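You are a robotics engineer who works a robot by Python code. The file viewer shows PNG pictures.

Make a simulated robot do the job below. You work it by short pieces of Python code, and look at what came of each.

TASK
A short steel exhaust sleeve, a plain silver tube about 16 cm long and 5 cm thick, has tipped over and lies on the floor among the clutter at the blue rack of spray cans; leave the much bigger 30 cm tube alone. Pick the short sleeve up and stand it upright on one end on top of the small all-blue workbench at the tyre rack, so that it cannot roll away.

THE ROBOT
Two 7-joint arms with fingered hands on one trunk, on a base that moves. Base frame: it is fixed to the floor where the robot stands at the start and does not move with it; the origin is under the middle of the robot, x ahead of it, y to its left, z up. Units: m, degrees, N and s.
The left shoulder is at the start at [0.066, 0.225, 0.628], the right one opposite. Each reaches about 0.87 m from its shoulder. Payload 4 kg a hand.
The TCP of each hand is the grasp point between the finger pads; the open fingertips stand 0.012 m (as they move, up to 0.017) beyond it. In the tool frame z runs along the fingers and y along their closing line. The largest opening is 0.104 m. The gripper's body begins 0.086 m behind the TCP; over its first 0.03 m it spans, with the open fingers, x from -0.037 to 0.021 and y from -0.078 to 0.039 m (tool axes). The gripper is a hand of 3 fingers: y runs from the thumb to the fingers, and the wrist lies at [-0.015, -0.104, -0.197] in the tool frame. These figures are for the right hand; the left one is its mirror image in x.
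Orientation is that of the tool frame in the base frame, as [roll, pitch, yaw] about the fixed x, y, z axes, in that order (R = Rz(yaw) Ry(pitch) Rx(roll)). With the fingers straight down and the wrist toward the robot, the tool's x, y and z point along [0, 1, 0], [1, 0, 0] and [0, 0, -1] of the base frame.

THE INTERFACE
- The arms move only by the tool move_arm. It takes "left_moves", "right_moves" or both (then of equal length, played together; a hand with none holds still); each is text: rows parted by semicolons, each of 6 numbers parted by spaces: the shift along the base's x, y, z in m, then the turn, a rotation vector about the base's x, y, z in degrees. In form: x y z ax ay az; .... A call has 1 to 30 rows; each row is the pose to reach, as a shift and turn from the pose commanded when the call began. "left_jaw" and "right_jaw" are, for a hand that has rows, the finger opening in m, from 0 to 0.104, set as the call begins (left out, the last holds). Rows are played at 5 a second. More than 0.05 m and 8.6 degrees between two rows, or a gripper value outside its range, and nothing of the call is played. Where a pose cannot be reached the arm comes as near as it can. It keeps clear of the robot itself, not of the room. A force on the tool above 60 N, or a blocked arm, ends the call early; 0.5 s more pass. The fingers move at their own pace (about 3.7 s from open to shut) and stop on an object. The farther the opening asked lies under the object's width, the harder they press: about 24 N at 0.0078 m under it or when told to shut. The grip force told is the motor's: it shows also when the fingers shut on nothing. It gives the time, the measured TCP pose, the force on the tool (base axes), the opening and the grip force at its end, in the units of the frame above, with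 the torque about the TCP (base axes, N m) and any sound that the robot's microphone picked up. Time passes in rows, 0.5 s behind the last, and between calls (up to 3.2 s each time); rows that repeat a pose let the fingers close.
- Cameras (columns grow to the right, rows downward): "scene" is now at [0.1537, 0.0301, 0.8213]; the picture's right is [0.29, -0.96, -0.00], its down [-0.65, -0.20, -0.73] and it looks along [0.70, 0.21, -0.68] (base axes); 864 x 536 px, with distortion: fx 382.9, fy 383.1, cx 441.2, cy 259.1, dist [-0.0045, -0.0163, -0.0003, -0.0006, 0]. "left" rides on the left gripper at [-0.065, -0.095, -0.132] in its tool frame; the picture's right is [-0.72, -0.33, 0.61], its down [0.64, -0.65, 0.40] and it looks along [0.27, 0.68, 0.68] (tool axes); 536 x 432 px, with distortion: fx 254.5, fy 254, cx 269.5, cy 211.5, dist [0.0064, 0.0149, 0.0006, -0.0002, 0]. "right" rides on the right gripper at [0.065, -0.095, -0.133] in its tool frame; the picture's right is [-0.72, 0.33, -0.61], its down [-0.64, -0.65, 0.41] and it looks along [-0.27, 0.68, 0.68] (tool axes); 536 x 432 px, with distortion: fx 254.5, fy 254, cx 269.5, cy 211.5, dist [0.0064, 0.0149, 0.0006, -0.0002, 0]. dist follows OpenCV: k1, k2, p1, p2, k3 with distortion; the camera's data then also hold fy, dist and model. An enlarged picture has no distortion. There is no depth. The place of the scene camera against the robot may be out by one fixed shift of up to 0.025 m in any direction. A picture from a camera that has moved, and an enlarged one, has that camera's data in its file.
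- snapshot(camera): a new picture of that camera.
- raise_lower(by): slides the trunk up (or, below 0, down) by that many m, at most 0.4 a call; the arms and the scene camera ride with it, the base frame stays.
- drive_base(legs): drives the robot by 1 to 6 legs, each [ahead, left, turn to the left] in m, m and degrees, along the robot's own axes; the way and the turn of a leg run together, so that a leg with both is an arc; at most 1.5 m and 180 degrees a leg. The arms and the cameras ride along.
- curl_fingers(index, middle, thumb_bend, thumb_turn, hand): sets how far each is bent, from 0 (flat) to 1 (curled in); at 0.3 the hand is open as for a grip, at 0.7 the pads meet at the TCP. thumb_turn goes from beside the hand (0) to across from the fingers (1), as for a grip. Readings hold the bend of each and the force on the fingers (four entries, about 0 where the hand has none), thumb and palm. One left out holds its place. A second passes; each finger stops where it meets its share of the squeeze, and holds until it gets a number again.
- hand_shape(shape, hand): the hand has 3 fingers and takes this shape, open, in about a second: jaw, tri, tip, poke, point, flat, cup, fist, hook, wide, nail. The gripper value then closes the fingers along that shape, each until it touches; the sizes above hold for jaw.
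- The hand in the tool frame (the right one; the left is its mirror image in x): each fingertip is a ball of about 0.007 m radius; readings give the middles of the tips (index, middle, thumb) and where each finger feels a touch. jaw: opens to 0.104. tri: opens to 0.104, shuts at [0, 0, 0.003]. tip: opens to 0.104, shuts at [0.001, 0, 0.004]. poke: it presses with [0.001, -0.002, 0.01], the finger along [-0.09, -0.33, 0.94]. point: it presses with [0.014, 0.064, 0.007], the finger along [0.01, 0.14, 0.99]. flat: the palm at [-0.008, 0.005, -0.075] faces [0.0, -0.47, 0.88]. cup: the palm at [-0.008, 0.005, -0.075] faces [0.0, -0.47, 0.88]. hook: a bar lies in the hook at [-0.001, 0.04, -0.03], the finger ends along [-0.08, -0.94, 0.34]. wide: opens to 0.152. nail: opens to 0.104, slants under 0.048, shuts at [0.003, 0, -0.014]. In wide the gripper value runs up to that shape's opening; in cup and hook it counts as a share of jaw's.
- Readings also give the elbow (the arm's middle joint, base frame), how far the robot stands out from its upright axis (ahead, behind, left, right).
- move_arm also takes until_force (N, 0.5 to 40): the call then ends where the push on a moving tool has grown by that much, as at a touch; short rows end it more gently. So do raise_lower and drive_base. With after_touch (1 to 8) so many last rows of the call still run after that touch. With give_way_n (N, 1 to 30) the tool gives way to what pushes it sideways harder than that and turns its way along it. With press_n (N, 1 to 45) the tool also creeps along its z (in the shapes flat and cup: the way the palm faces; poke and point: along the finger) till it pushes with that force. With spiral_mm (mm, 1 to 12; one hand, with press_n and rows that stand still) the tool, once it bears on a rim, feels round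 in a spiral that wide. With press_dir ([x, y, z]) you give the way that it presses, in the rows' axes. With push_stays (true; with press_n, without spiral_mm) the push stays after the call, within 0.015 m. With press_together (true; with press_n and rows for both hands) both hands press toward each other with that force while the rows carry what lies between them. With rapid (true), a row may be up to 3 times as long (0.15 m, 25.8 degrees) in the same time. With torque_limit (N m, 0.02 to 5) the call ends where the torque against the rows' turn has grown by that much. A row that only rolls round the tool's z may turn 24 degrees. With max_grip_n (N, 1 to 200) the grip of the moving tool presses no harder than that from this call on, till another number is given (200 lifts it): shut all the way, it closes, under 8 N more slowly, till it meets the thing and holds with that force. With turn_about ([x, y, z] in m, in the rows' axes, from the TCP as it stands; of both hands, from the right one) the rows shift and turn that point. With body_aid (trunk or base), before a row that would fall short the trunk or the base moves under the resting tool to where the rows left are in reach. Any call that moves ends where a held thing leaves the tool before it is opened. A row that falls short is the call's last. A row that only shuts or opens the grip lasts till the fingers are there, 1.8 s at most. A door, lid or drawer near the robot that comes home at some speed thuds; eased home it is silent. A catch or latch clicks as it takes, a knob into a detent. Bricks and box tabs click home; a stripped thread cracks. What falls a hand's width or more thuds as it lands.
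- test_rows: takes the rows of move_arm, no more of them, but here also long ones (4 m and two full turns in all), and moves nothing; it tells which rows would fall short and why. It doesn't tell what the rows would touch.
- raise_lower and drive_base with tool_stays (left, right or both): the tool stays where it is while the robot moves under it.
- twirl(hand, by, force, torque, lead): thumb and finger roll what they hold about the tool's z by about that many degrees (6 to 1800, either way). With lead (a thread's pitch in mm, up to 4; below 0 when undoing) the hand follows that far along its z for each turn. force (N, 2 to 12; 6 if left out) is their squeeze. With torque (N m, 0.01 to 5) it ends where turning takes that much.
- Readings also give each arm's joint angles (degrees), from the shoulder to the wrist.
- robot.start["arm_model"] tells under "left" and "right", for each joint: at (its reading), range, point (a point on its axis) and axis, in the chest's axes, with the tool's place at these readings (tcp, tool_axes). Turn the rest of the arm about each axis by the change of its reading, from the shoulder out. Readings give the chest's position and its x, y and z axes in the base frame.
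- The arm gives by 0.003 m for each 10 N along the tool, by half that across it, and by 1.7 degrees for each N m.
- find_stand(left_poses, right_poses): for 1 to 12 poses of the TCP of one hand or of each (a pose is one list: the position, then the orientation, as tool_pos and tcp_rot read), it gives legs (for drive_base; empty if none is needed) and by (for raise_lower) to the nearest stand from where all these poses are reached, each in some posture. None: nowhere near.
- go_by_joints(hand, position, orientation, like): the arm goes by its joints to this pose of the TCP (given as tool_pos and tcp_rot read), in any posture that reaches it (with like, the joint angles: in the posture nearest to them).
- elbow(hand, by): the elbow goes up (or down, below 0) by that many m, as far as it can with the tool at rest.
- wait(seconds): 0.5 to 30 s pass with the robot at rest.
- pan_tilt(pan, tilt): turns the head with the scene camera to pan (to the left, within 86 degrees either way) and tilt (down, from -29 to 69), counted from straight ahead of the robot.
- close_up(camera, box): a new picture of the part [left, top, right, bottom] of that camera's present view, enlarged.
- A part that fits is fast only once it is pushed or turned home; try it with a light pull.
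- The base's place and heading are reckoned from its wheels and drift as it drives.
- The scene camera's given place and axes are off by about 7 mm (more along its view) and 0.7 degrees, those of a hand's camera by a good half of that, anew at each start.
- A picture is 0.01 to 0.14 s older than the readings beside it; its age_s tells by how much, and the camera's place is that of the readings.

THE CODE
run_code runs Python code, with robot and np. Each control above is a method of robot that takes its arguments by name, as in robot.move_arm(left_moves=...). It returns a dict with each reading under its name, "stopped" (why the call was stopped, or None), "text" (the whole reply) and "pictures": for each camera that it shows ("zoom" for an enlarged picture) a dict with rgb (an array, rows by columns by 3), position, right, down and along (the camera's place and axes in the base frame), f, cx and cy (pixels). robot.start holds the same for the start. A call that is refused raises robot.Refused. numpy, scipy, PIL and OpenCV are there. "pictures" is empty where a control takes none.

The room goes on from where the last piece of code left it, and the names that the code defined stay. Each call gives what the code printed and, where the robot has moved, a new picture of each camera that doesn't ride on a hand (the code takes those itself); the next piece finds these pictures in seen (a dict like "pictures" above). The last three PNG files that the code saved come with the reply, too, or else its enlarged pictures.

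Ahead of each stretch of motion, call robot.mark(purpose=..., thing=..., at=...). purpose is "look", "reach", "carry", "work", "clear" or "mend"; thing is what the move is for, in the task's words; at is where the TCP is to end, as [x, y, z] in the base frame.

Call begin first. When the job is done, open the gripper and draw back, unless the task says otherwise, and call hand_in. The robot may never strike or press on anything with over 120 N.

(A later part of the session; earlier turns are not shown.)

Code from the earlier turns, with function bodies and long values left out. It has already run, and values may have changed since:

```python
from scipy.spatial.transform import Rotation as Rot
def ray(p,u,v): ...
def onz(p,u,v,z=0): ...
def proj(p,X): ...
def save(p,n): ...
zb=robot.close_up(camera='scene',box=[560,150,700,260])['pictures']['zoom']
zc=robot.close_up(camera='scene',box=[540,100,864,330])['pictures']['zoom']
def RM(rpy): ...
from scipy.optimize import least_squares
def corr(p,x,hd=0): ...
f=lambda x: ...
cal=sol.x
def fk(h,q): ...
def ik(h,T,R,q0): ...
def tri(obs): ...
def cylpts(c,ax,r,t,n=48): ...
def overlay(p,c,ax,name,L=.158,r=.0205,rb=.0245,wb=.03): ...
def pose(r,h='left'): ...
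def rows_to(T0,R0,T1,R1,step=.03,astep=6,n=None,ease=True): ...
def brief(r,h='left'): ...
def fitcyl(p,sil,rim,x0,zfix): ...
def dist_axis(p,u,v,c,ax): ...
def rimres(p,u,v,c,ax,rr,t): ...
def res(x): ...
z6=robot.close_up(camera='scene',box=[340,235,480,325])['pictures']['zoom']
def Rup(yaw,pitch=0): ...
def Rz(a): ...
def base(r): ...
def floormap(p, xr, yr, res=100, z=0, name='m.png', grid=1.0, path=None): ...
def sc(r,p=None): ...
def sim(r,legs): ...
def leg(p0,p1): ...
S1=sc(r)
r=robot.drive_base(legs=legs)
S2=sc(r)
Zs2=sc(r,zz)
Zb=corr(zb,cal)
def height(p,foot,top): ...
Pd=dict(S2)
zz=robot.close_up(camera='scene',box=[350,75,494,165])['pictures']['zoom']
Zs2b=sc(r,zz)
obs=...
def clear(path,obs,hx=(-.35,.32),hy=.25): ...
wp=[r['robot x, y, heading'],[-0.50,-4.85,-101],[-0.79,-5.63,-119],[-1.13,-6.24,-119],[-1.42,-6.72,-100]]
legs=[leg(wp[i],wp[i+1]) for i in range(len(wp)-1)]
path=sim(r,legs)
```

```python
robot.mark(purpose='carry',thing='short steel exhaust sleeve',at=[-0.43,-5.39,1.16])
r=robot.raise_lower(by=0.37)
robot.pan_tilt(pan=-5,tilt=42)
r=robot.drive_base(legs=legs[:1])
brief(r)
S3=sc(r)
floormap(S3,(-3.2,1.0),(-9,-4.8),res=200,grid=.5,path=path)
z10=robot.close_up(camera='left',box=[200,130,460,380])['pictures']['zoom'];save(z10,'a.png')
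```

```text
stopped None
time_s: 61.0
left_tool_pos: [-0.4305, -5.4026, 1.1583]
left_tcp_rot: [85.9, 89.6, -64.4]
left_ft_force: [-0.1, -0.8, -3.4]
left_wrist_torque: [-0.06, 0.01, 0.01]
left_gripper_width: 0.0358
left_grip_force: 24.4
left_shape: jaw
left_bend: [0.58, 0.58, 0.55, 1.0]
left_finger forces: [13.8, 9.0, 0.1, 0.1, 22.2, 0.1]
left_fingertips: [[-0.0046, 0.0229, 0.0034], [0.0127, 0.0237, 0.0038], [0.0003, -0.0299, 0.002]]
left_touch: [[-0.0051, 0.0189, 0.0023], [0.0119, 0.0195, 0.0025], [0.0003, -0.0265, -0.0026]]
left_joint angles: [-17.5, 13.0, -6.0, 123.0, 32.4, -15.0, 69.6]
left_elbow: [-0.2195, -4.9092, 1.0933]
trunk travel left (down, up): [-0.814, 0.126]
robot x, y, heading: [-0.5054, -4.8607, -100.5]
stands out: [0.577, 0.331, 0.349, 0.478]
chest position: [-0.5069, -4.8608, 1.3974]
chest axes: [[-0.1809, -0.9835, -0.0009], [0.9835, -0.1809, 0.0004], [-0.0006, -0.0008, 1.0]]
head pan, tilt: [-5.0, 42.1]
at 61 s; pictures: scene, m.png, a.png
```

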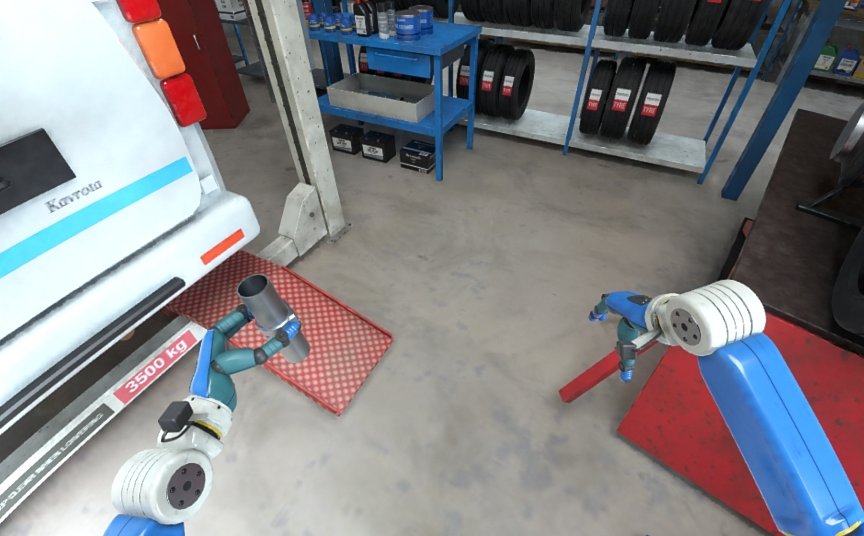

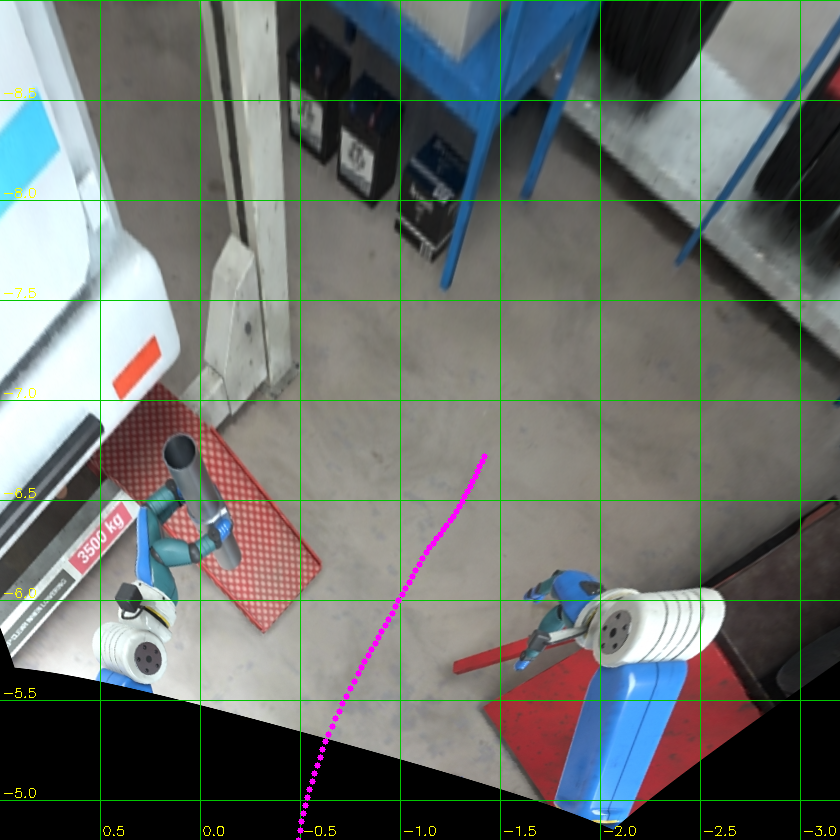

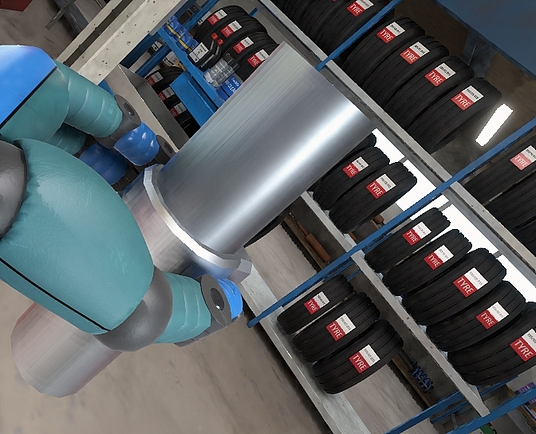

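```python
print('lever bottom',tri([(S2,521,299),(S3,560,393)]),tri([(S2,528,306),(S3,566,403)]))
print('ramp',onz(S3,340,417),onz(S3,394,338))
print('van',tri([(S2,291,199),(S3,222,247)]),tri([(S2,281,72),(S3,158,49)]))
zz=robot.close_up(camera='scene',box=[350,0,510,100])['pictures']['zoom'];Zs3=sc(r,zz)
zz=robot.close_up(camera='scene',box=[185,265,355,375])['pictures']['zoom']
r=robot.move_arm(left_moves='0 0 0 0 0 0',left_jaw=0.0)
brief(r)
z11=robot.close_up(camera='left',box=[200,130,460,380])['pictures']['zoom']
```

```text
lever bottom (array([-1.1967, -5.61  ,  0.161 ]), [0.0014, 0.0014]) (array([-1.2187, -5.5764,  0.1324]), [0.0074, 0.0074])
ramp [-0.3211 -5.8276  0.    ] [-0.6124 -6.1668  0.    ]
van (array([ 0.0006, -6.3516,  0.5849]), [0.0013, 0.0013]) (array([-0.0407, -6.4776,  1.2745]), [0.0013, 0.0013])
stopped None
time_s: 62.2
left_tool_pos: [-0.4297, -5.4016, 1.158]
left_tcp_rot: [103.2, 89.8, -46.9]
left_ft_force: [-0.3, 0.4, -3.3]
left_mean force: [0.12, -0.12, -3.63]
left_wrist_torque: [0.01, 0.04, 0.03]
left_gripper_width: 0.0358
left_grip_force: 24.3
left_shape: jaw
left_bend: [0.58, 0.58, 0.55, 1.0]
left_finger forces: [13.7, 8.9, 0.1, 0.1, 22.2, 0.0]
left_fingertips: [[-0.0046, 0.0229, 0.0034], [0.0127, 0.0237, 0.0038], [0.0003, -0.0299, 0.002]]
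left_touch: [[-0.0053, 0.0184, 0.0025], [0.0116, 0.0201, 0.0019], [-0.0003, -0.0273, -0.002]]
left_joint angles: [-17.8, 13.2, -6.0, 123.2, 32.5, -14.8, 69.6]
left_elbow: [-0.2181, -4.9082, 1.0935]
left joints allow a turn about the tool's z of: [310.0, -140.0]
trunk travel left (down, up): [-0.814, 0.126]
robot x, y, heading: [-0.5053, -4.8605, -100.5]
stands out: [0.578, 0.331, 0.351, 0.478]
chest position: [-0.5073, -4.861, 1.398]
chest axes: [[-0.1809, -0.9835, -0.0017], [0.9835, -0.1809, 0.0004], [-0.0007, -0.0016, 1.0]]
head pan, tilt: [-5.0, 42.1]
at 62 s; pictures: scene, 063_zoom.png, 064_zoom.png, 066_zoom.png
```

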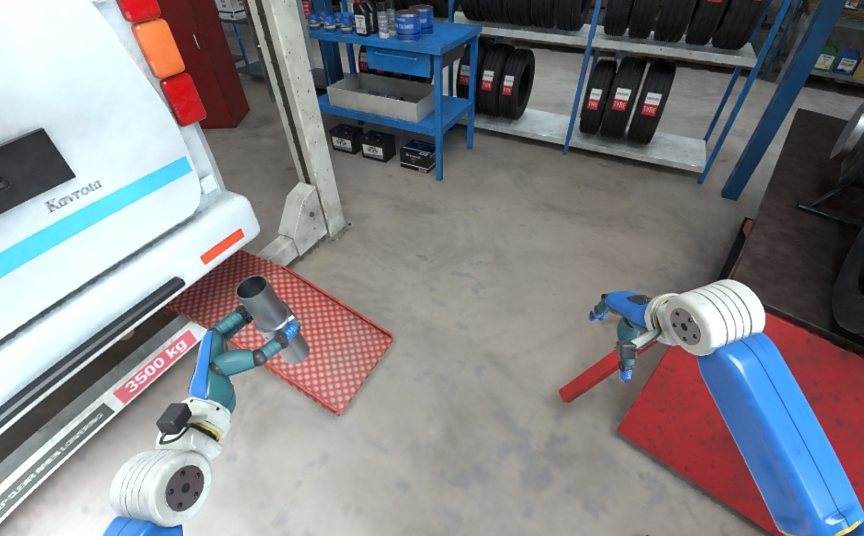

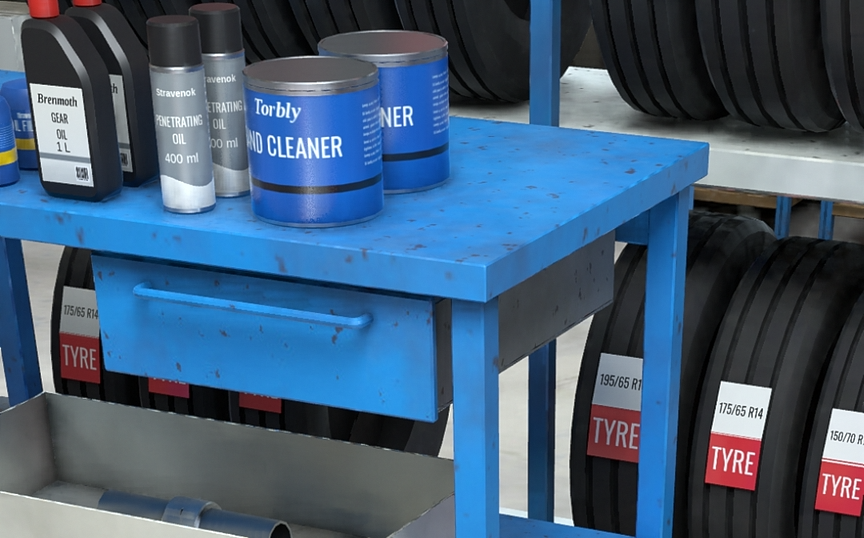

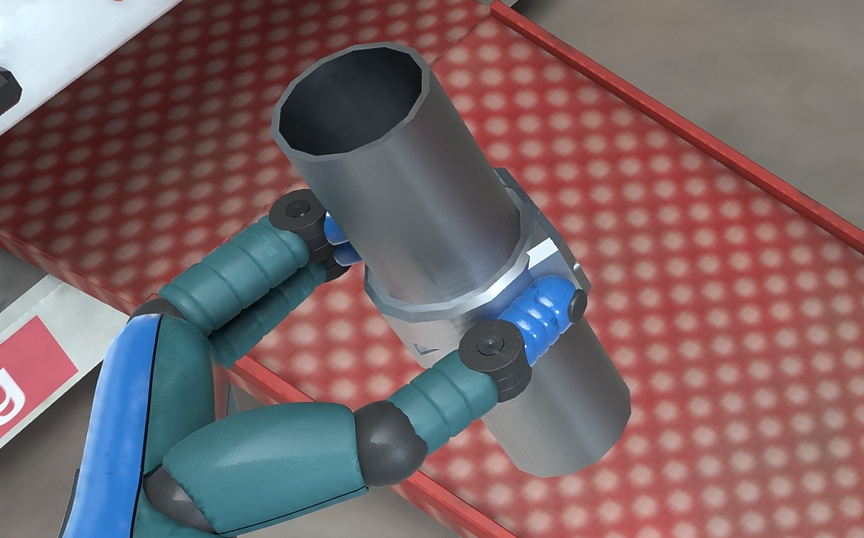

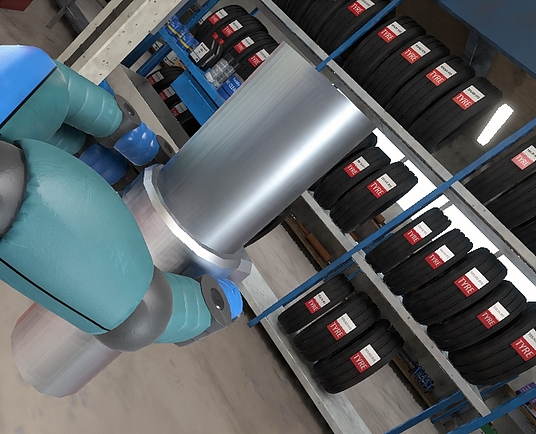

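```python
print(height(S3,(440,181),(440,49)),height(S3,(470,150),(479,26)))
print(tri([(Zs3,486,265),(Zs2b,572,228)]),tri([(Zs3,709,143),(Zs2b,762,196)]))
H=.955
A=onz(Zs3,486,265,H);B=onz(Zs3,709,143,H);Lf=onz(Zs3,0,205,H);print(A,B,Lf)
e1=(Lf-A)/np.linalg.norm(Lf-A);e2=(B-A)/np.linalg.norm(B-A);print(e1,e2,e1@e2,np.linalg.norm(B-A))
for n,(u,v) in dict(can1=(317,209),can1r=(384,209),can2=(388,178),can2r=(451,178)).items():
    X=onz(Zs3,u,v,H);print(n,X,(X-A)@e1,(X-A)@e2)
print('rack',onz(S3,565,155),onz(S3,699,184),onz(S3,475,127),'column',onz(S3,738,202))
obs.update(lever=(-1.19,-5.61),lever2=(-1.22,-5.65),leg=(-1.23,-7.56),leg2=(-1.65,-8.0))
wp=[r['robot x, y, heading'],[-0.755,-5.63,-121],[-1.14,-6.27,-121],[-1.52,-6.85,-95]]
legs=[leg(wp[i],wp[i+1]) for i in range(len(wp)-1)];print(legs)
path=sim(r,legs);print(clear(path,obs))
print('arms',clear(path,dict(van=(-.1,-6.4),post=(-.5,-7.15),moto=(-1.85,-5.45),A=A[:2]),hx=(-.35,.58),hy=.48))
```

```text
(array([-1.2253, -7.549 ,  0.    ]), array([-1.229 , -7.548 ,  0.9404])) (array([-1.6201, -7.9855,  0.    ]), array([-1.6376, -7.9791,  0.9643]))
(array([-1.2211, -7.4896,  0.9559]), [0.0066, 0.0066]) (array([-1.6821, -8.0108,  0.957 ]), [0.0091, 0.0091])
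[-1.2146 -7.4904  0.955 ] [-1.672  -8.0082  0.955 ] [-0.7034 -7.9233  0.955 ]
[ 0.7631 -0.6462  0.    ] [-0.662  -0.7495  0.    ] -0.0209015361754549 0.6908782873418161
can1 [-1.0805 -7.7963  0.955 ] 0.2999916300462639 0.1405245364674704
can1r [-1.1605 -7.7738  0.955 ] 0.22439579156832634 0.17662542618746913
can2 [-1.2022 -7.9304  0.955 ] 0.29376558337931524 0.32158320358141035
can2r [-1.281  -7.9082  0.955 ] 0.21932407056833308 0.3570967336209661
rack [-2.3893 -7.6772  0.    ] [-3.1739 -6.9712  0.    ] [-1.8224 -8.4352 -0.    ] column [-3.2726 -6.6868  0.    ]
[[0.812, 0.039, -20.5], [0.747, -0.0, 0.0], [0.675, -0.184, 26.0]]
{'ramp1': 0.222, 'rampm': 0.177, 'ramp2': 0.142, 'foot': 0.402, 'lever': 0.133, 'lever2': 0.138, 'rampL': 0.643, 'post': 0.754, 'leg': 0.376, 'leg2': 0.837}
arms {'van': 0.446, 'post': 0.521, 'moto': 0.519, 'A': 0.031}
at 62 s; pictures: none, as the robot has not moved
```

```python
wp=[r['robot x, y, heading'],[-0.755,-5.63,-121],[-1.16,-6.30,-121],[-1.685,-7.19,-68]]
legs=[leg(wp[i],wp[i+1]) for i in range(len(wp)-1)];print(legs)
path=sim(r,legs);cl=clear(path,obs);print(cl)
ca=clear(path,dict(van=(-.1,-6.4),moto=(-1.85,-5.45),lift=(-2.05,-6.15),liftend=(-2.75,-6.9),rack=(-2.389,-7.677),rack2=(-2.0,-8.03),can=(-1.14,-7.74),can2=(-1.26,-7.87)),hx=(-.35,.58),hy=.48);print(ca)
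print(onz(S3,748,220,.68),onz(S3,797,110,.68))
assert min(cl.values())>.11 and min(ca.values())>.08
robot.mark(purpose='carry',thing='short steel exhaust sleeve',at=[-1.332,-7.61,1.158])
r=robot.drive_base(legs=legs)
brief(r)
S4=sc(r)
h4=robot.snapshot(camera='left')['pictures']['left'];save(h4,'a.png')
z12=robot.close_up(camera='left',box=[200,130,460,380])['pictures']['zoom'];save(z12,'b.png')
z13=robot.close_up(camera='scene',box=[185,265,355,375])['pictures']['zoom'];save(z13,'c.png')
```

```text
[[0.812, 0.039, -20.5], [0.783, -0.002, 0.0], [0.962, -0.47, 53.0]]
{'ramp1': 0.222, 'rampm': 0.177, 'ramp2': 0.143, 'foot': 0.402, 'lever': 0.131, 'lever2': 0.136, 'rampL': 0.643, 'post': 0.757, 'leg': 0.197, 'leg2': 0.445}
{'van': 0.446, 'moto': 0.505, 'lift': 0.143, 'liftend': 0.505, 'rack': 0.355, 'rack2': 0.151, 'can': 0.135, 'can2': 0.21}
[-2.0325 -5.8474  0.68  ] [-3.3326 -6.6963  0.68  ]
stopped None
time_s: 76.1
left_tool_pos: [-1.3386, -7.6246, 1.1574]
left_tcp_rot: [95.5, 89.5, -22.1]
left_ft_force: [0.1, 0.1, -3.8]
left_wrist_torque: [0.02, -0.02, 0.01]
left_gripper_width: 0.0355
left_grip_force: 23.7
left_shape: jaw
left_bend: [0.58, 0.57, 0.55, 1.0]
left_finger forces: [13.4, 8.2, 0.0, 0.1, 21.3, 0.0]
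left_fingertips: [[-0.0065, 0.0224, 0.0044], [0.0107, 0.0242, 0.0049], [0.0015, -0.0298, 0.0025]]
left_touch: [[-0.0049, 0.0187, 0.0013], [0.0107, 0.0199, 0.0016], [0.0008, -0.027, -0.0016]]
left_joint angles: [-17.8, 13.2, -6.0, 123.2, 32.6, -14.9, 69.7]
left_elbow: [-1.4231, -7.094, 1.0907]
trunk travel left (down, up): [-0.814, 0.126]
robot x, y, heading: [-1.7001, -7.2087, -68.1]
stands out: [0.578, 0.336, 0.351, 0.478]
chest position: [-1.6941, -7.2115, 1.3983]
chest axes: [[0.376, -0.9266, -0.0017], [0.9266, 0.376, 0.0005], [0.0002, -0.0018, 1.0]]
head pan, tilt: [-5.0, 42.1]
cut short: leg 3
at 76 s; pictures: scene, a.png, b.png, c.png
```

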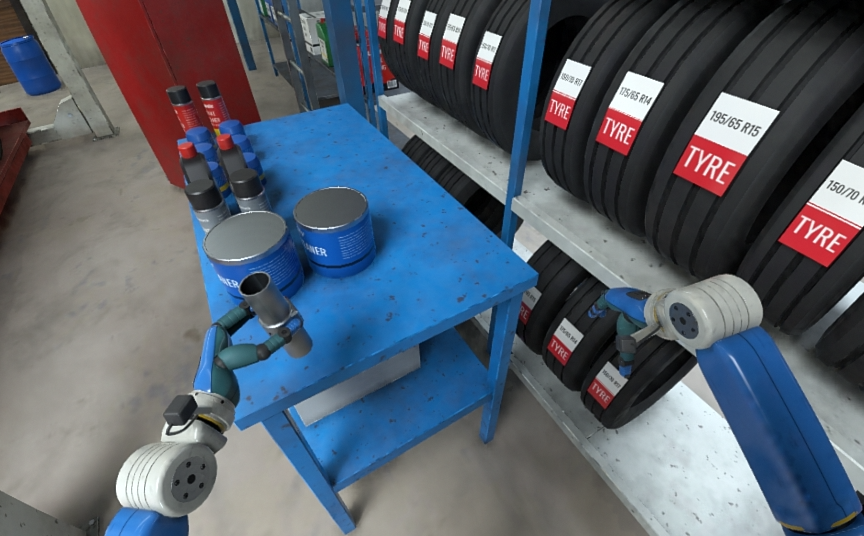

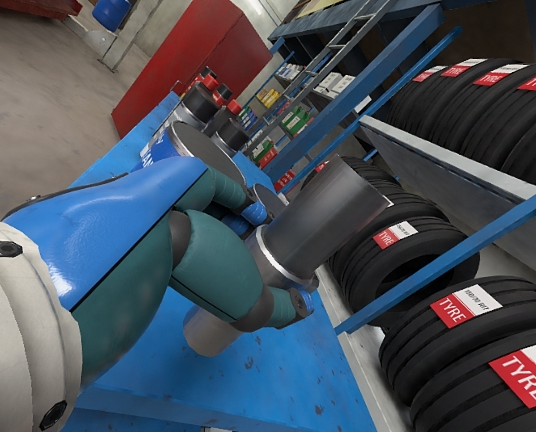

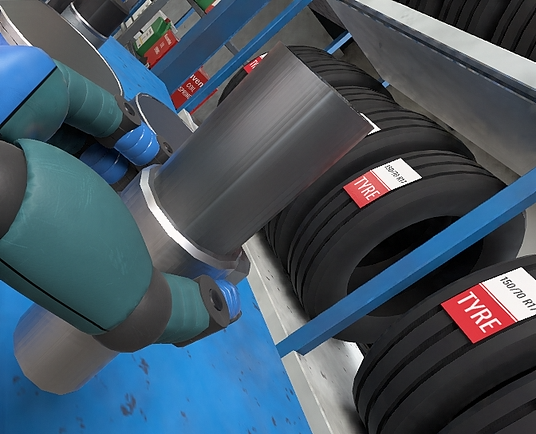

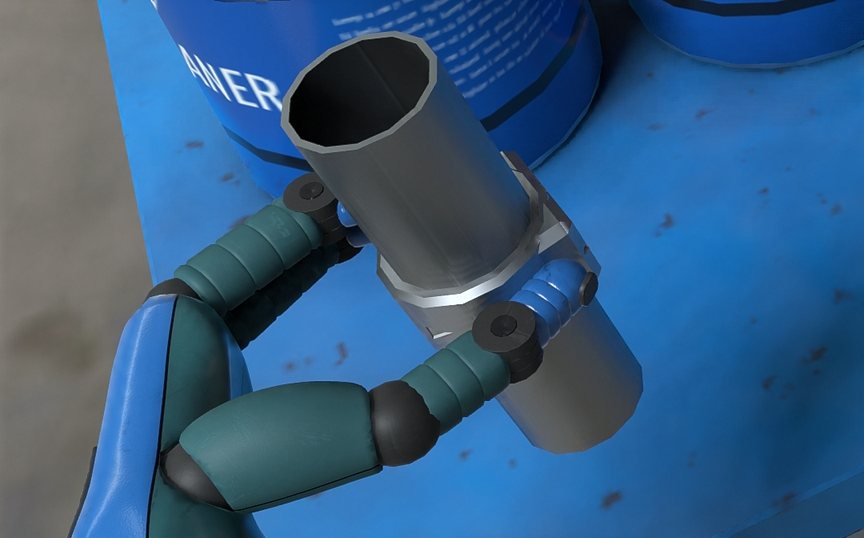

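```python
T,R=pose(r);Z13=sc(r,z13)
print('tips',proj(Z13,np.array(r['left_fingertips'])@R.T+T))
print(height(S4,(346,533),(262,424)),height(S4,(487,444),(519,297)))
A=onz(S4,235,423,H);B=onz(S4,539,274,H);Lf=onz(S4,193,215,H);Bk=onz(S4,347,103,H)
e1=(Bk-B)/np.linalg.norm(Bk-B);e2=(B-A)/np.linalg.norm(B-A);print(A,B,e1,e2,e1@e2,np.linalg.norm(B-A),np.linalg.norm(Bk-B))
for n,(u,v) in dict(can1=(295,294),can2=(345,277),can2r=(376,255)).items():
    X=onz(S4,u,v,H);print(n,X,(X-A)@e1,(X-A)@e2)
print('tcp',(T-A)@e1,(T-A)@e2)
def axv(x): 
    a=np.array([x[0],x[1],1.]);return a/np.linalg.norm(a)
L=.158
def res_h(ax,c,rr,p,sil,top,bot):
    e=[(dist_axis(p,u,v,c,ax)-rr)*p['f']/np.linalg.norm(c-p['position']) for u,v in sil]
    e+=[rimres(p,u,v,c,ax,rr,L/2) for u,v in top]+[rimres(p,u,v,c,ax,rr,-L/2) for u,v in bot]
    return e
def rimres(p,u,v,c,ax,rr,t):
    P=proj(p,cylpts(c,ax,rr,t,200));a=P[:-1];d=P[1:]-a;w=np.array([u,v])-a
    tt=np.clip((w*d).sum(1)/(d*d).sum(1),0,1);D=np.linalg.norm(w-tt[:,None]*d,axis=1);i=D.argmin()
    return D[i]*np.sign(d[i,0]*w[i,1]-d[i,1]*w[i,0])
oh=(z12,[(281,42),(165,166),(373,128),(240,250),(35,305),(80,388)],[(305,66),(330,88),(355,110)],[(15,350),(25,375),(42,390)])
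os_=(Z13,[(440,62),(510,172),(290,139),(380,256),(600,310),(640,370),(500,401),(532,443)],[(284,100),(313,58),(352,38),(392,31),(421,38),(438,62),(434,88),(411,119),(372,143),(327,153),(298,147),(282,123)],[(643,390),(632,418),(607,440),(580,451),(555,453)])
for nm,sets in dict(hand=[oh],scene=[os_],both=[oh,os_]).items():
    def f(x):
        e=[]
        for i,o in enumerate(sets): e+=res_h(axv(x),T+x[3+3*i:6+3*i],x[2],*o)
        return e
    so=least_squares(f,[0,0,.02]+[0,0,0]*len(sets),x_scale=.01)
    print(nm,so.x,np.degrees(so.x[:2]),'tool',R.T@axv(so.x),R.T@so.x[3:6],np.abs(so.fun).max().round(1))
AXs=axv(so.x)
overlay(z12,T+so.x[3:6],AXs,'a.png',r=so.x[2],rb=.0238,wb=.0287);overlay(Z13,T+so.x[6:9],AXs,'b.png',r=so.x[2],rb=.0238,wb=.0287)
```

```text
tips [[517.9194 147.3001]
 [531.4692 180.7283]
 [610.0382 265.0933]]
(array([-1.2356, -7.5615,  0.    ]), array([-1.2304, -7.5512,  0.8673])) (array([-1.6355, -8.    ,  0.    ]), array([-1.6433, -8.0001,  0.8812]))
[-1.2378 -7.5138  0.955 ] [-1.6773 -8.0159  0.955 ] [ 0.7457 -0.6663  0.    ] [-0.6585 -0.7525  0.    ] 0.01031027927583369 0.6672707003751972 1.2395738233492655
can1 [-1.1711 -7.7946  0.955 ] 0.23686659378216696 0.16733924246670498
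can2 [-1.2515 -7.8746  0.955 ] 0.23020014244098097 0.2805303467631751
can2r [-1.2882 -7.9653  0.955 ] 0.26325245045999685 0.37295426840197465
tcp -0.0013098957495074376 0.149732963996763
hand [ 0.063   0.1159  0.0198 -0.0009  0.0035 -0.0037] [3.6109 6.6433] tool [-0.9912  0.0107 -0.1316] [ 0.0037 -0.0025 -0.0027] 1.7
scene [ 0.0327  0.1288  0.019  -0.0024  0.0299  0.0125] [1.8752 7.3819] tool [-0.9914 -0.0218 -0.129 ] [-0.0126 -0.0158 -0.0254] 2.0
both [ 0.0593  0.1133  0.0198 -0.0009  0.0033 -0.0037  0.0083  0.0213 -0.0013] [3.3956 6.4905] tool [-0.9918  0.0087 -0.1276] [ 0.0037 -0.0023 -0.0025] 2.7
at 76 s; pictures: a.png, b.png
```

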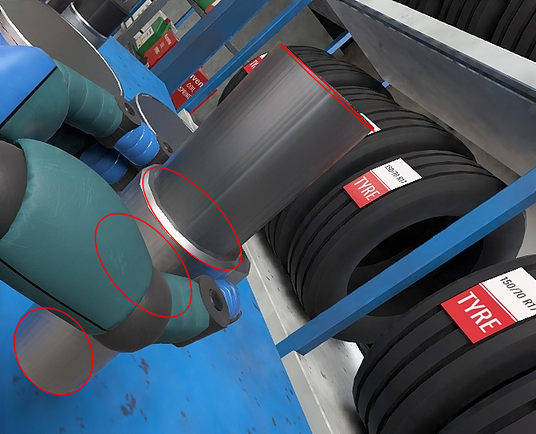

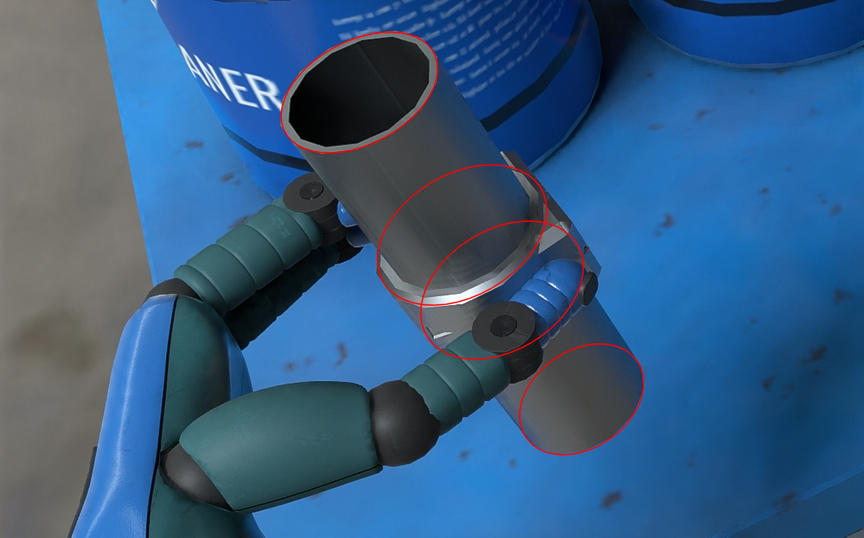

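```python
def align(a):
    w=np.cross(a,[0,0,1.]);return Rot.from_rotvec(w/np.linalg.norm(w)*np.arcsin(np.linalg.norm(w))).as_matrix()
sh=np.array([-.009,-.018,0])
P=A+sh+.11*e1+.25*e2
R1=Rz(11)@align(AXs)@R;T1=np.array([P[0],P[1],1.07])
rows=rows_to(T,R,T1,R1,n=9)
t=robot.test_rows(left_moves=rows)['text'];print(P,t)
assert 'every row is in reach' in t
robot.mark(purpose='carry',thing='short steel exhaust sleeve',at=[float(P[0]),float(P[1]),1.037])
r=robot.move_arm(left_moves=rows)
brief(r)
z14=robot.close_up(camera='left',box=[200,130,460,380])['pictures']['zoom'];save(z14,'a.png')
S5=corr(robot.snapshot(camera='scene')['pictures']['scene'],cal)
u,v=proj(S5,r['left_tool_pos'])[0];bx=[int(u-90),int(v-55),int(u+90),int(v+65)];print(bx)
z15=robot.close_up(camera='scene',box=bx)['pictures']['zoom'];save(z15,'b.png')
```

```text
[-1.3295 -7.7932  0.955 ] every row is in reach
left fingertips at the last pose, as now bent (base frame): [[-1.309, -7.805, 1.076], [-1.307, -7.803, 1.059], [-1.359, -7.788, 1.069]]
stopped None
time_s: 79.1
left_tool_pos: [-1.3288, -7.794, 1.0691]
left_tcp_rot: [177.3, 82.6, 70.5]
left_ft_force: [-0.2, 0.2, -4.7]
left_wrist_torque: [-0.05, -0.01, -0.02]
left_gripper_width: 0.0359
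left_grip_force: 23.6
left_shape: jaw
left_bend: [0.58, 0.57, 0.55, 1.0]
left_finger forces: [13.2, 8.0, 0.0, 0.0, 21.2, 0.0]
left_fingertips: [[-0.0065, 0.0224, 0.0044], [0.0098, 0.024, 0.0037], [-0.0003, -0.0298, 0.0028]]
left_touch: [[-0.0061, 0.019, 0.0017], [0.011, 0.0201, 0.0026], [0.0003, -0.0257, -0.0007]]
left_joint angles: [6.7, -8.8, 1.1, 87.9, -6.5, -9.7, 83.0]
left_elbow: [-1.4832, -7.2715, 1.0879]
left joints allow a turn about the tool's z of: [300.0, 0.0]
trunk travel left (down, up): [-0.814, 0.126]
robot x, y, heading: [-1.7001, -7.2088, -68.1]
stands out: [0.709, 0.335, 0.301, 0.479]
chest position: [-1.6944, -7.2125, 1.3974]
chest axes: [[0.376, -0.9266, -0.0026], [0.9266, 0.376, 0.0009], [0.0001, -0.0027, 1.0]]
head pan, tilt: [-5.0, 42.1]
[251, 220, 431, 340]
at 79 s; pictures: scene, a.png, b.png
```

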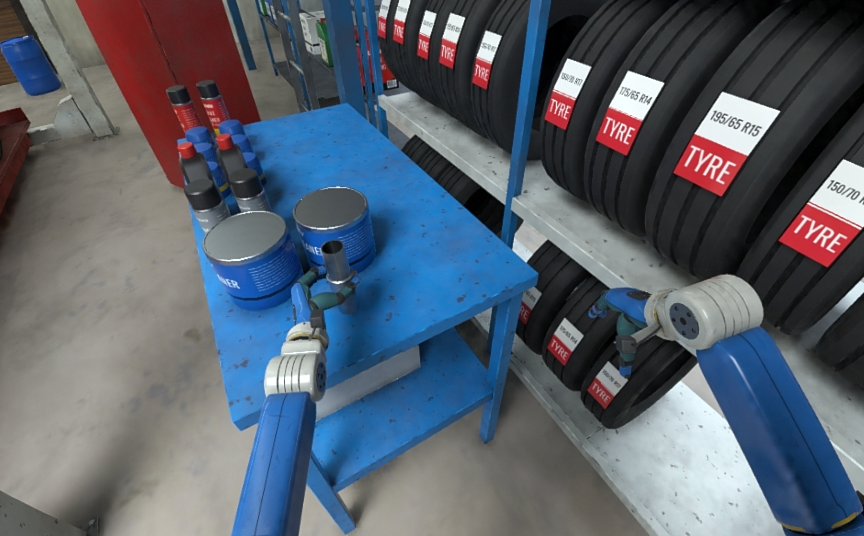

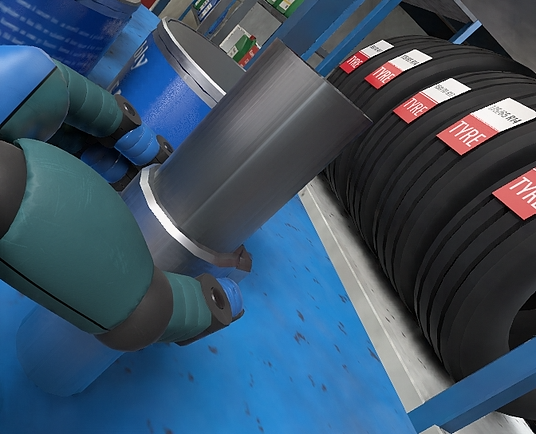

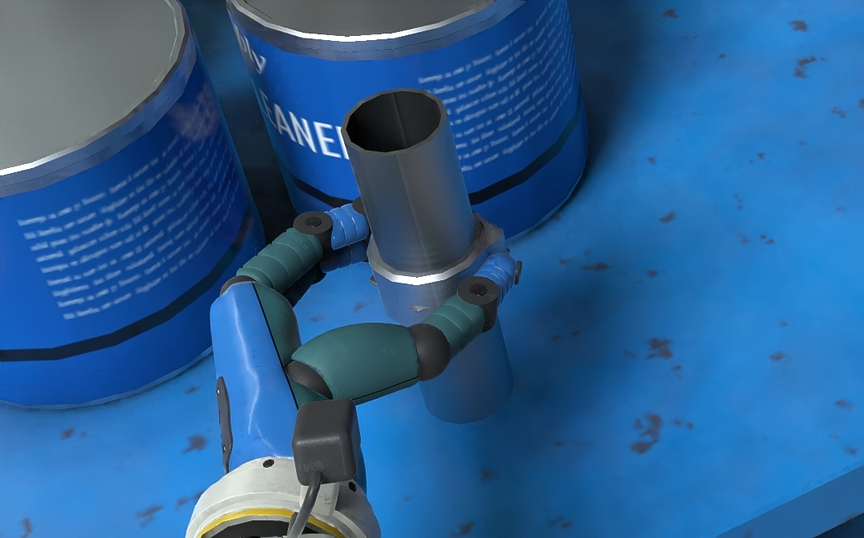

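```python
T,R=pose(r);Z15=corr(z15,cal)
oh=(z14,[(277,39),(163,165),(373,122),(238,248),(36,307),(83,390)],[(302,61),(328,83),(355,105)],[(17,352),(27,378),(45,393)])
os_=(Z15,[(447,113),(473,220),(343,135),(373,240),(500,330),(513,378),(422,385),(429,410)],[(343,125),(357,104),(380,92),(406,88),(430,92),(445,107),(445,122),(430,141),(408,151),(382,155),(356,148)],[(511,392),(500,410),(480,421),(455,424),(436,418)])
def fitax(sets):
    def f(x):
        e=[]
        for i,o in enumerate(sets): e+=res_h(axv(x),T+x[3+3*i:6+3*i],x[2],*o)
        return e
    so=least_squares(f,[0,0,.02]+[0,0,0]*len(sets),x_scale=.01)
    print(so.x,np.degrees(so.x[:2]),'tool',R.T@axv(so.x),np.abs(so.fun).max().round(1));return so.x
fitax([oh]);fitax([os_]);x=fitax([oh,os_]);AXs=axv(x)
```

```text
[ 0.0205  0.0027  0.0197 -0.0031  0.0051 -0.0016] [1.175 0.155] tool [-0.9902  0.0249 -0.1371] 0.9
[ 0.0065  0.0168  0.0191 -0.0119  0.0188  0.0117] [0.3704 0.9627] tool [-0.9892  0.0074 -0.1464] 2.4
[ 0.0181  0.0037  0.0196 -0.0032  0.0054 -0.0016 -0.0064  0.0116  0.0033] [1.0391 0.2111] tool [-0.9903  0.0224 -0.1373] 2.1
at 79 s; pictures: none, as the robot has not moved
```

```python
rv=np.degrees(Rot.from_matrix(align(AXs)).as_rotvec())*.8
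zs=[.005,.010,.015,.019,.022,.025,.028,.031,.034,.037,.040,.043,.046,.049,.052]
rows='; '.join(f'0 0 {-z:.4f} '+' '.join(f'{a*min(1,(i+1)/3):.3f}' for a in rv) for i,z in enumerate(zs))
r=robot.move_arm(left_moves=rows,until_force=3.5)
brief(r)
z16=robot.close_up(camera='left',box=[200,130,460,380])['pictures']['zoom']
z17=robot.close_up(camera='scene',box=bx)['pictures']['zoom']
```

```text
stopped stopped in row 13 (left hand): the force on the tool changed by as much as was asked; the commanded pose now lies on the row's line, as far along as the tool got
time_s: 82.3
left_tool_pos: [-1.3289, -7.7936, 1.032]
left_tcp_rot: [173.2, 82.4, 66.4]
left_ft_force: [0.2, 0.5, -1.4]
left_wrist_torque: [-0.02, 0.0, 0.0]
left_gripper_width: 0.0359
left_grip_force: 24.0
left_shape: jaw
left_bend: [0.58, 0.57, 0.55, 1.0]
left_finger forces: [13.2, 8.0, 0.0, 0.0, 21.2, 0.1]
left_fingertips: [[-0.0065, 0.0224, 0.0044], [0.0098, 0.024, 0.0037], [-0.0013, -0.0306, 0.0032]]
left_touch: [[-0.0062, 0.0187, 0.0022], [0.01, 0.0192, 0.0015], [-0.002, -0.027, -0.001]]
left_joint angles: [7.4, -8.1, 1.4, 80.2, -20.5, -2.7, 97.2]
left_elbow: [-1.4752, -7.2709, 1.0871]
left joints allow a turn about the tool's z of: [290.0, -60.0]
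trunk travel left (down, up): [-0.814, 0.126]
robot x, y, heading: [-1.7001, -7.2087, -68.1]
stands out: [0.709, 0.335, 0.301, 0.479]
chest position: [-1.6947, -7.2121, 1.397]
chest axes: [[0.376, -0.9266, -0.0022], [0.9266, 0.376, 0.0011], [-0.0001, -0.0025, 1.0]]
head pan, tilt: [-5.0, 42.1]
stopped in row 13 (left hand): the force on the tool changed by as much as was asked; the commanded pose now lies on the row's line, as far along as the tool got
at 82 s; pictures: scene, 081_zoom.png, 082_zoom.png
```

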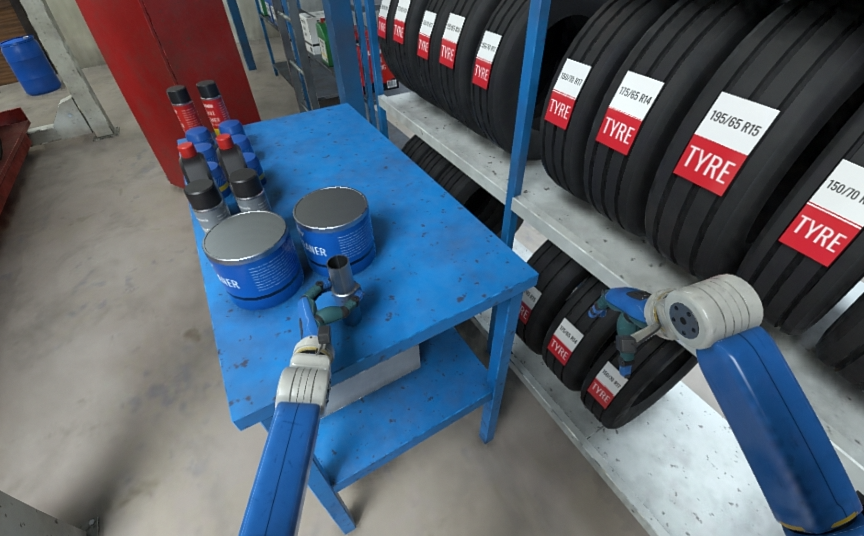

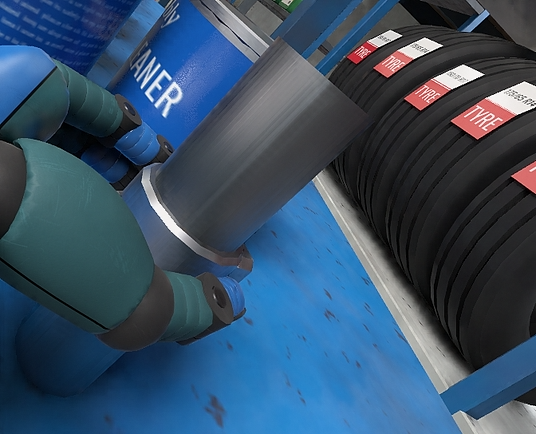

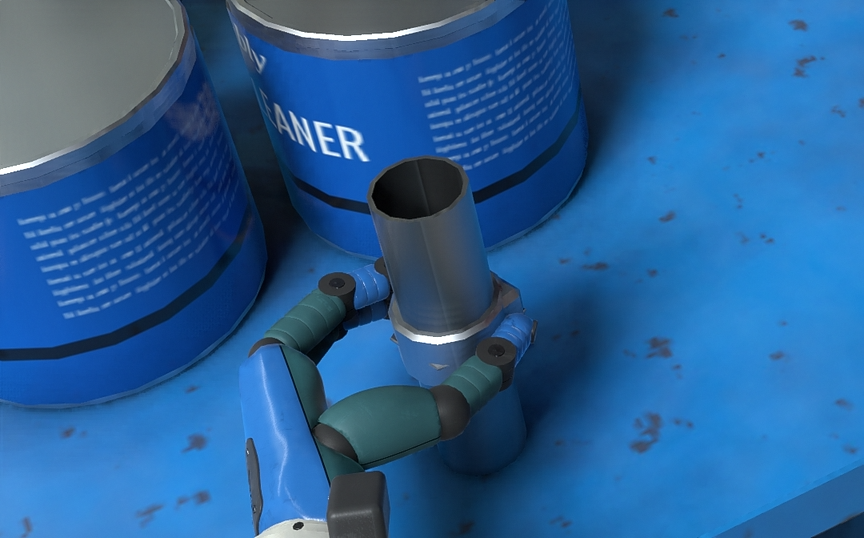

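```python
robot.mark(purpose='clear',thing='short steel exhaust sleeve',at=r['left_tool_pos'])
r=robot.move_arm(left_moves='; '.join(['0 0 0 0 0 0']*8),left_jaw=0.085)
brief(r)
z18=robot.close_up(camera='left',box=[200,130,460,380])['pictures']['zoom']
z19=robot.close_up(camera='scene',box=bx)['pictures']['zoom']
```

```text
stopped None
time_s: 85.4
left_tool_pos: [-1.3291, -7.792, 1.0301]
left_tcp_rot: [172.8, 82.3, 66.1]
left_ft_force: [-0.1, -0.1, -0.7]
left_mean force: [-0.12, 0.08, -0.15]
left_wrist_torque: [-0.01, -0.03, 0.01]
left_gripper_width: 0.0854
left_grip_force: 0.0
left_shape: jaw
left_bend: [0.38, 0.37, 0.37, 0.98]
left_finger forces: [0.0, 0.0, 0.0, 0.0, 0.1, 0.0]
left_fingertips: [[-0.0064, 0.0486, 0.004], [0.0102, 0.0486, 0.0041], [-0.0001, -0.0502, 0.0027]]
left_joint angles: [7.4, -8.1, 1.5, 80.0, -20.6, -2.5, 97.2]
left_elbow: [-1.4752, -7.2709, 1.0871]
left joints allow a turn about the tool's z of: [290.0, -60.0]
trunk travel left (down, up): [-0.814, 0.126]
robot x, y, heading: [-1.7001, -7.2087, -68.1]
stands out: [0.724, 0.335, 0.301, 0.479]
chest position: [-1.695, -7.2119, 1.3983]
chest axes: [[0.376, -0.9266, -0.0018], [0.9266, 0.376, 0.0011], [-0.0003, -0.0021, 1.0]]
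head pan, tilt: [-5.0, 42.1]
at 85 s; pictures: scene, 085_zoom.png, 086_zoom.png
```

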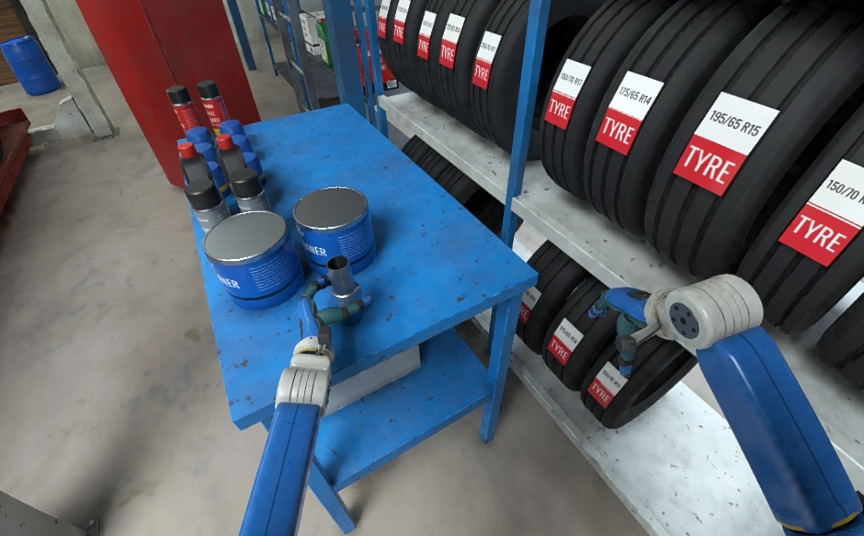

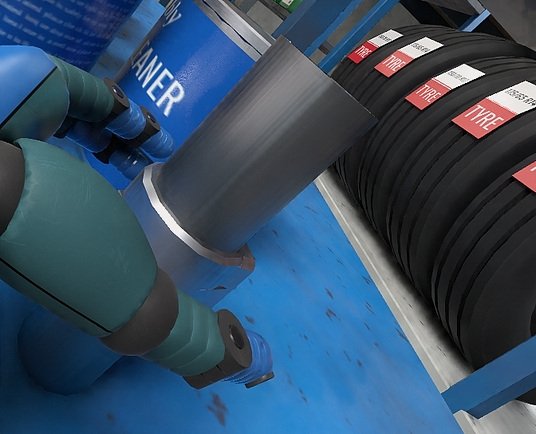

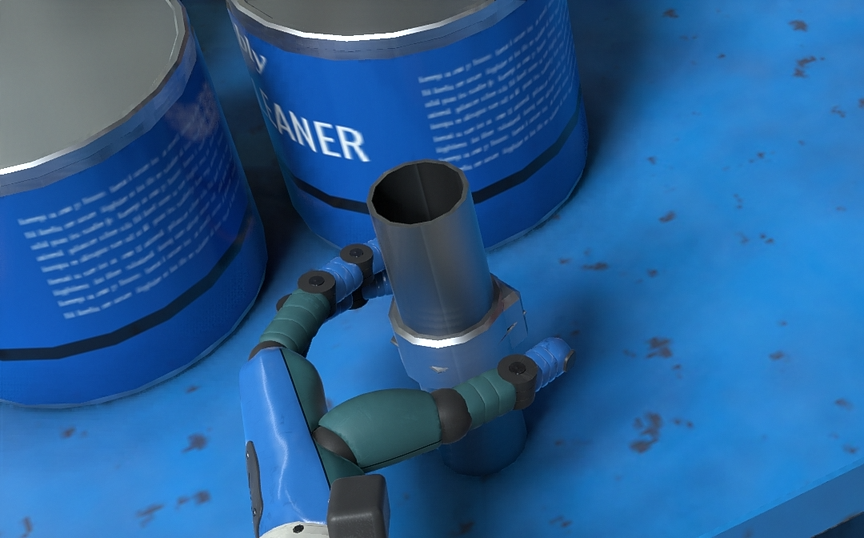

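```python
T,R=pose(r)
T1=T-0.2*R[:,2]+[0,0,.04]
rows=rows_to(T,R,T1,R,n=9)
t=robot.test_rows(left_moves=rows)['text'];print(T1,(T1-T)@e1,t)
assert 'every row is in reach' in t
robot.mark(purpose='clear',thing='short steel exhaust sleeve',at=[float(v) for v in T1])
r=robot.move_arm(left_moves=rows)
brief(r)
save(robot.snapshot(camera='left')['pictures']['left'],'a.png')
save(robot.close_up(camera='scene',box=bx)['pictures']['zoom'],'b.png')
```

```text
[-1.2724 -7.6021  1.0967] -0.08422613415740811 every row is in reach
left fingertips at the last pose, as now bent (base frame): [[-1.227, -7.622, 1.104], [-1.225, -7.62, 1.087], [-1.322, -7.592, 1.096]]
stopped None
time_s: 88.0
left_tool_pos: [-1.2713, -7.6028, 1.0964]
left_tcp_rot: [172.8, 82.3, 66.1]
left_ft_force: [0.0, 0.6, 0.1]
left_wrist_torque: [0.03, 0.01, 0.03]
left_gripper_width: 0.0856
left_grip_force: 0.1
left_shape: jaw
left_bend: [0.38, 0.37, 0.37, 0.98]
left_finger forces: [0.1, 0.0, 0.0, 0.0, 0.0, 0.0]
left_fingertips: [[-0.0064, 0.0486, 0.004], [0.0102, 0.0486, 0.0041], [-0.0001, -0.0502, 0.0027]]
left_joint angles: [-19.5, 18.8, -5.6, 117.5, -12.0, -12.9, 113.5]
left_elbow: [-1.4013, -7.0723, 1.1041]
left joints allow a turn about the tool's z of: [310.0, -140.0]
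trunk travel left (down, up): [-0.814, 0.126]
robot x, y, heading: [-1.7002, -7.2087, -68.1]
stands out: [0.578, 0.336, 0.384, 0.478]
chest position: [-1.6951, -7.2107, 1.3972]
chest axes: [[0.3761, -0.9266, -0.0014], [0.9266, 0.3761, 0.0004], [0.0001, -0.0015, 1.0]]
head pan, tilt: [-5.0, 42.1]
at 88 s; pictures: scene, a.png, b.png
```

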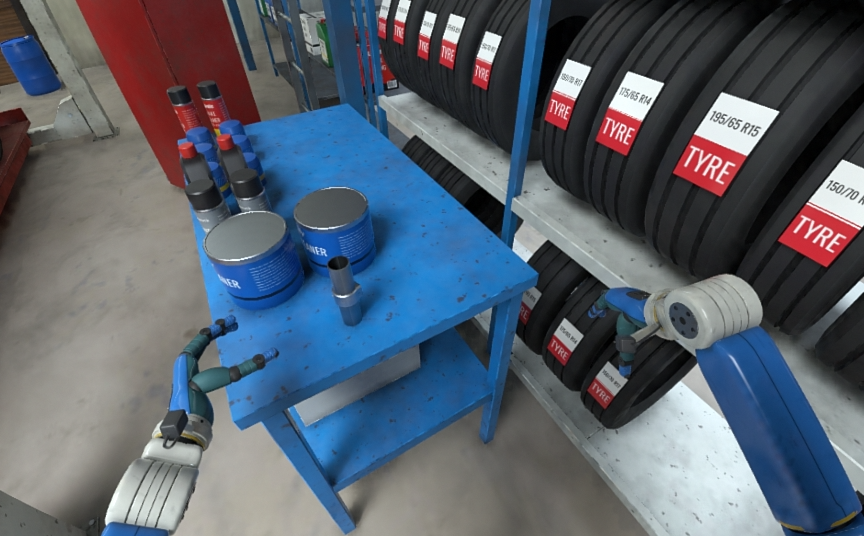

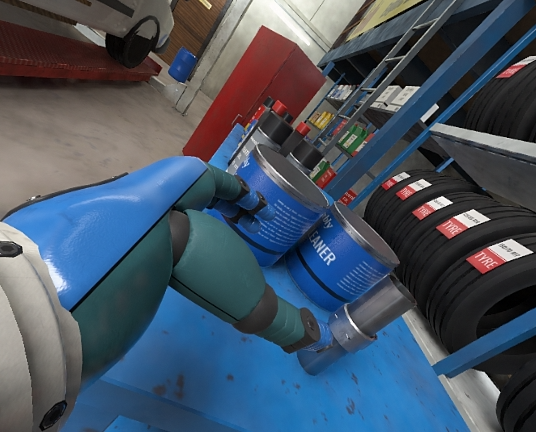

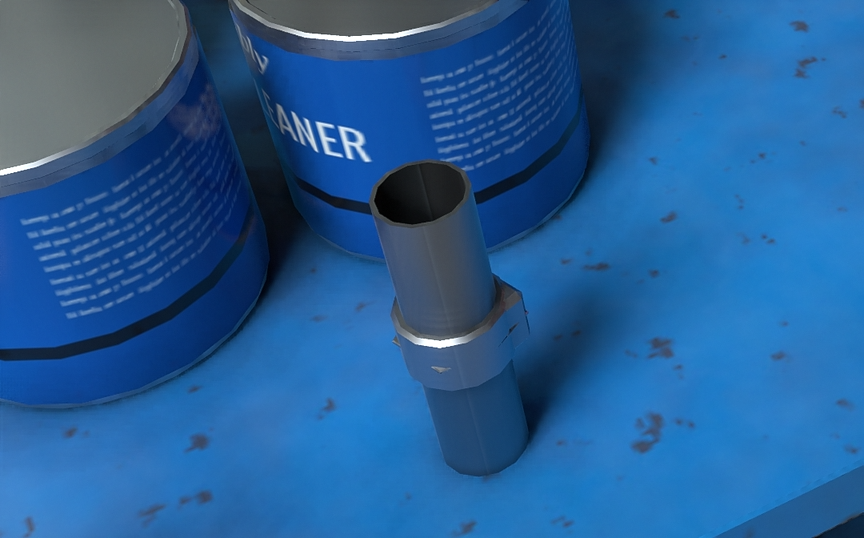

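Request:
hand_in()

```text
Handed in.
```

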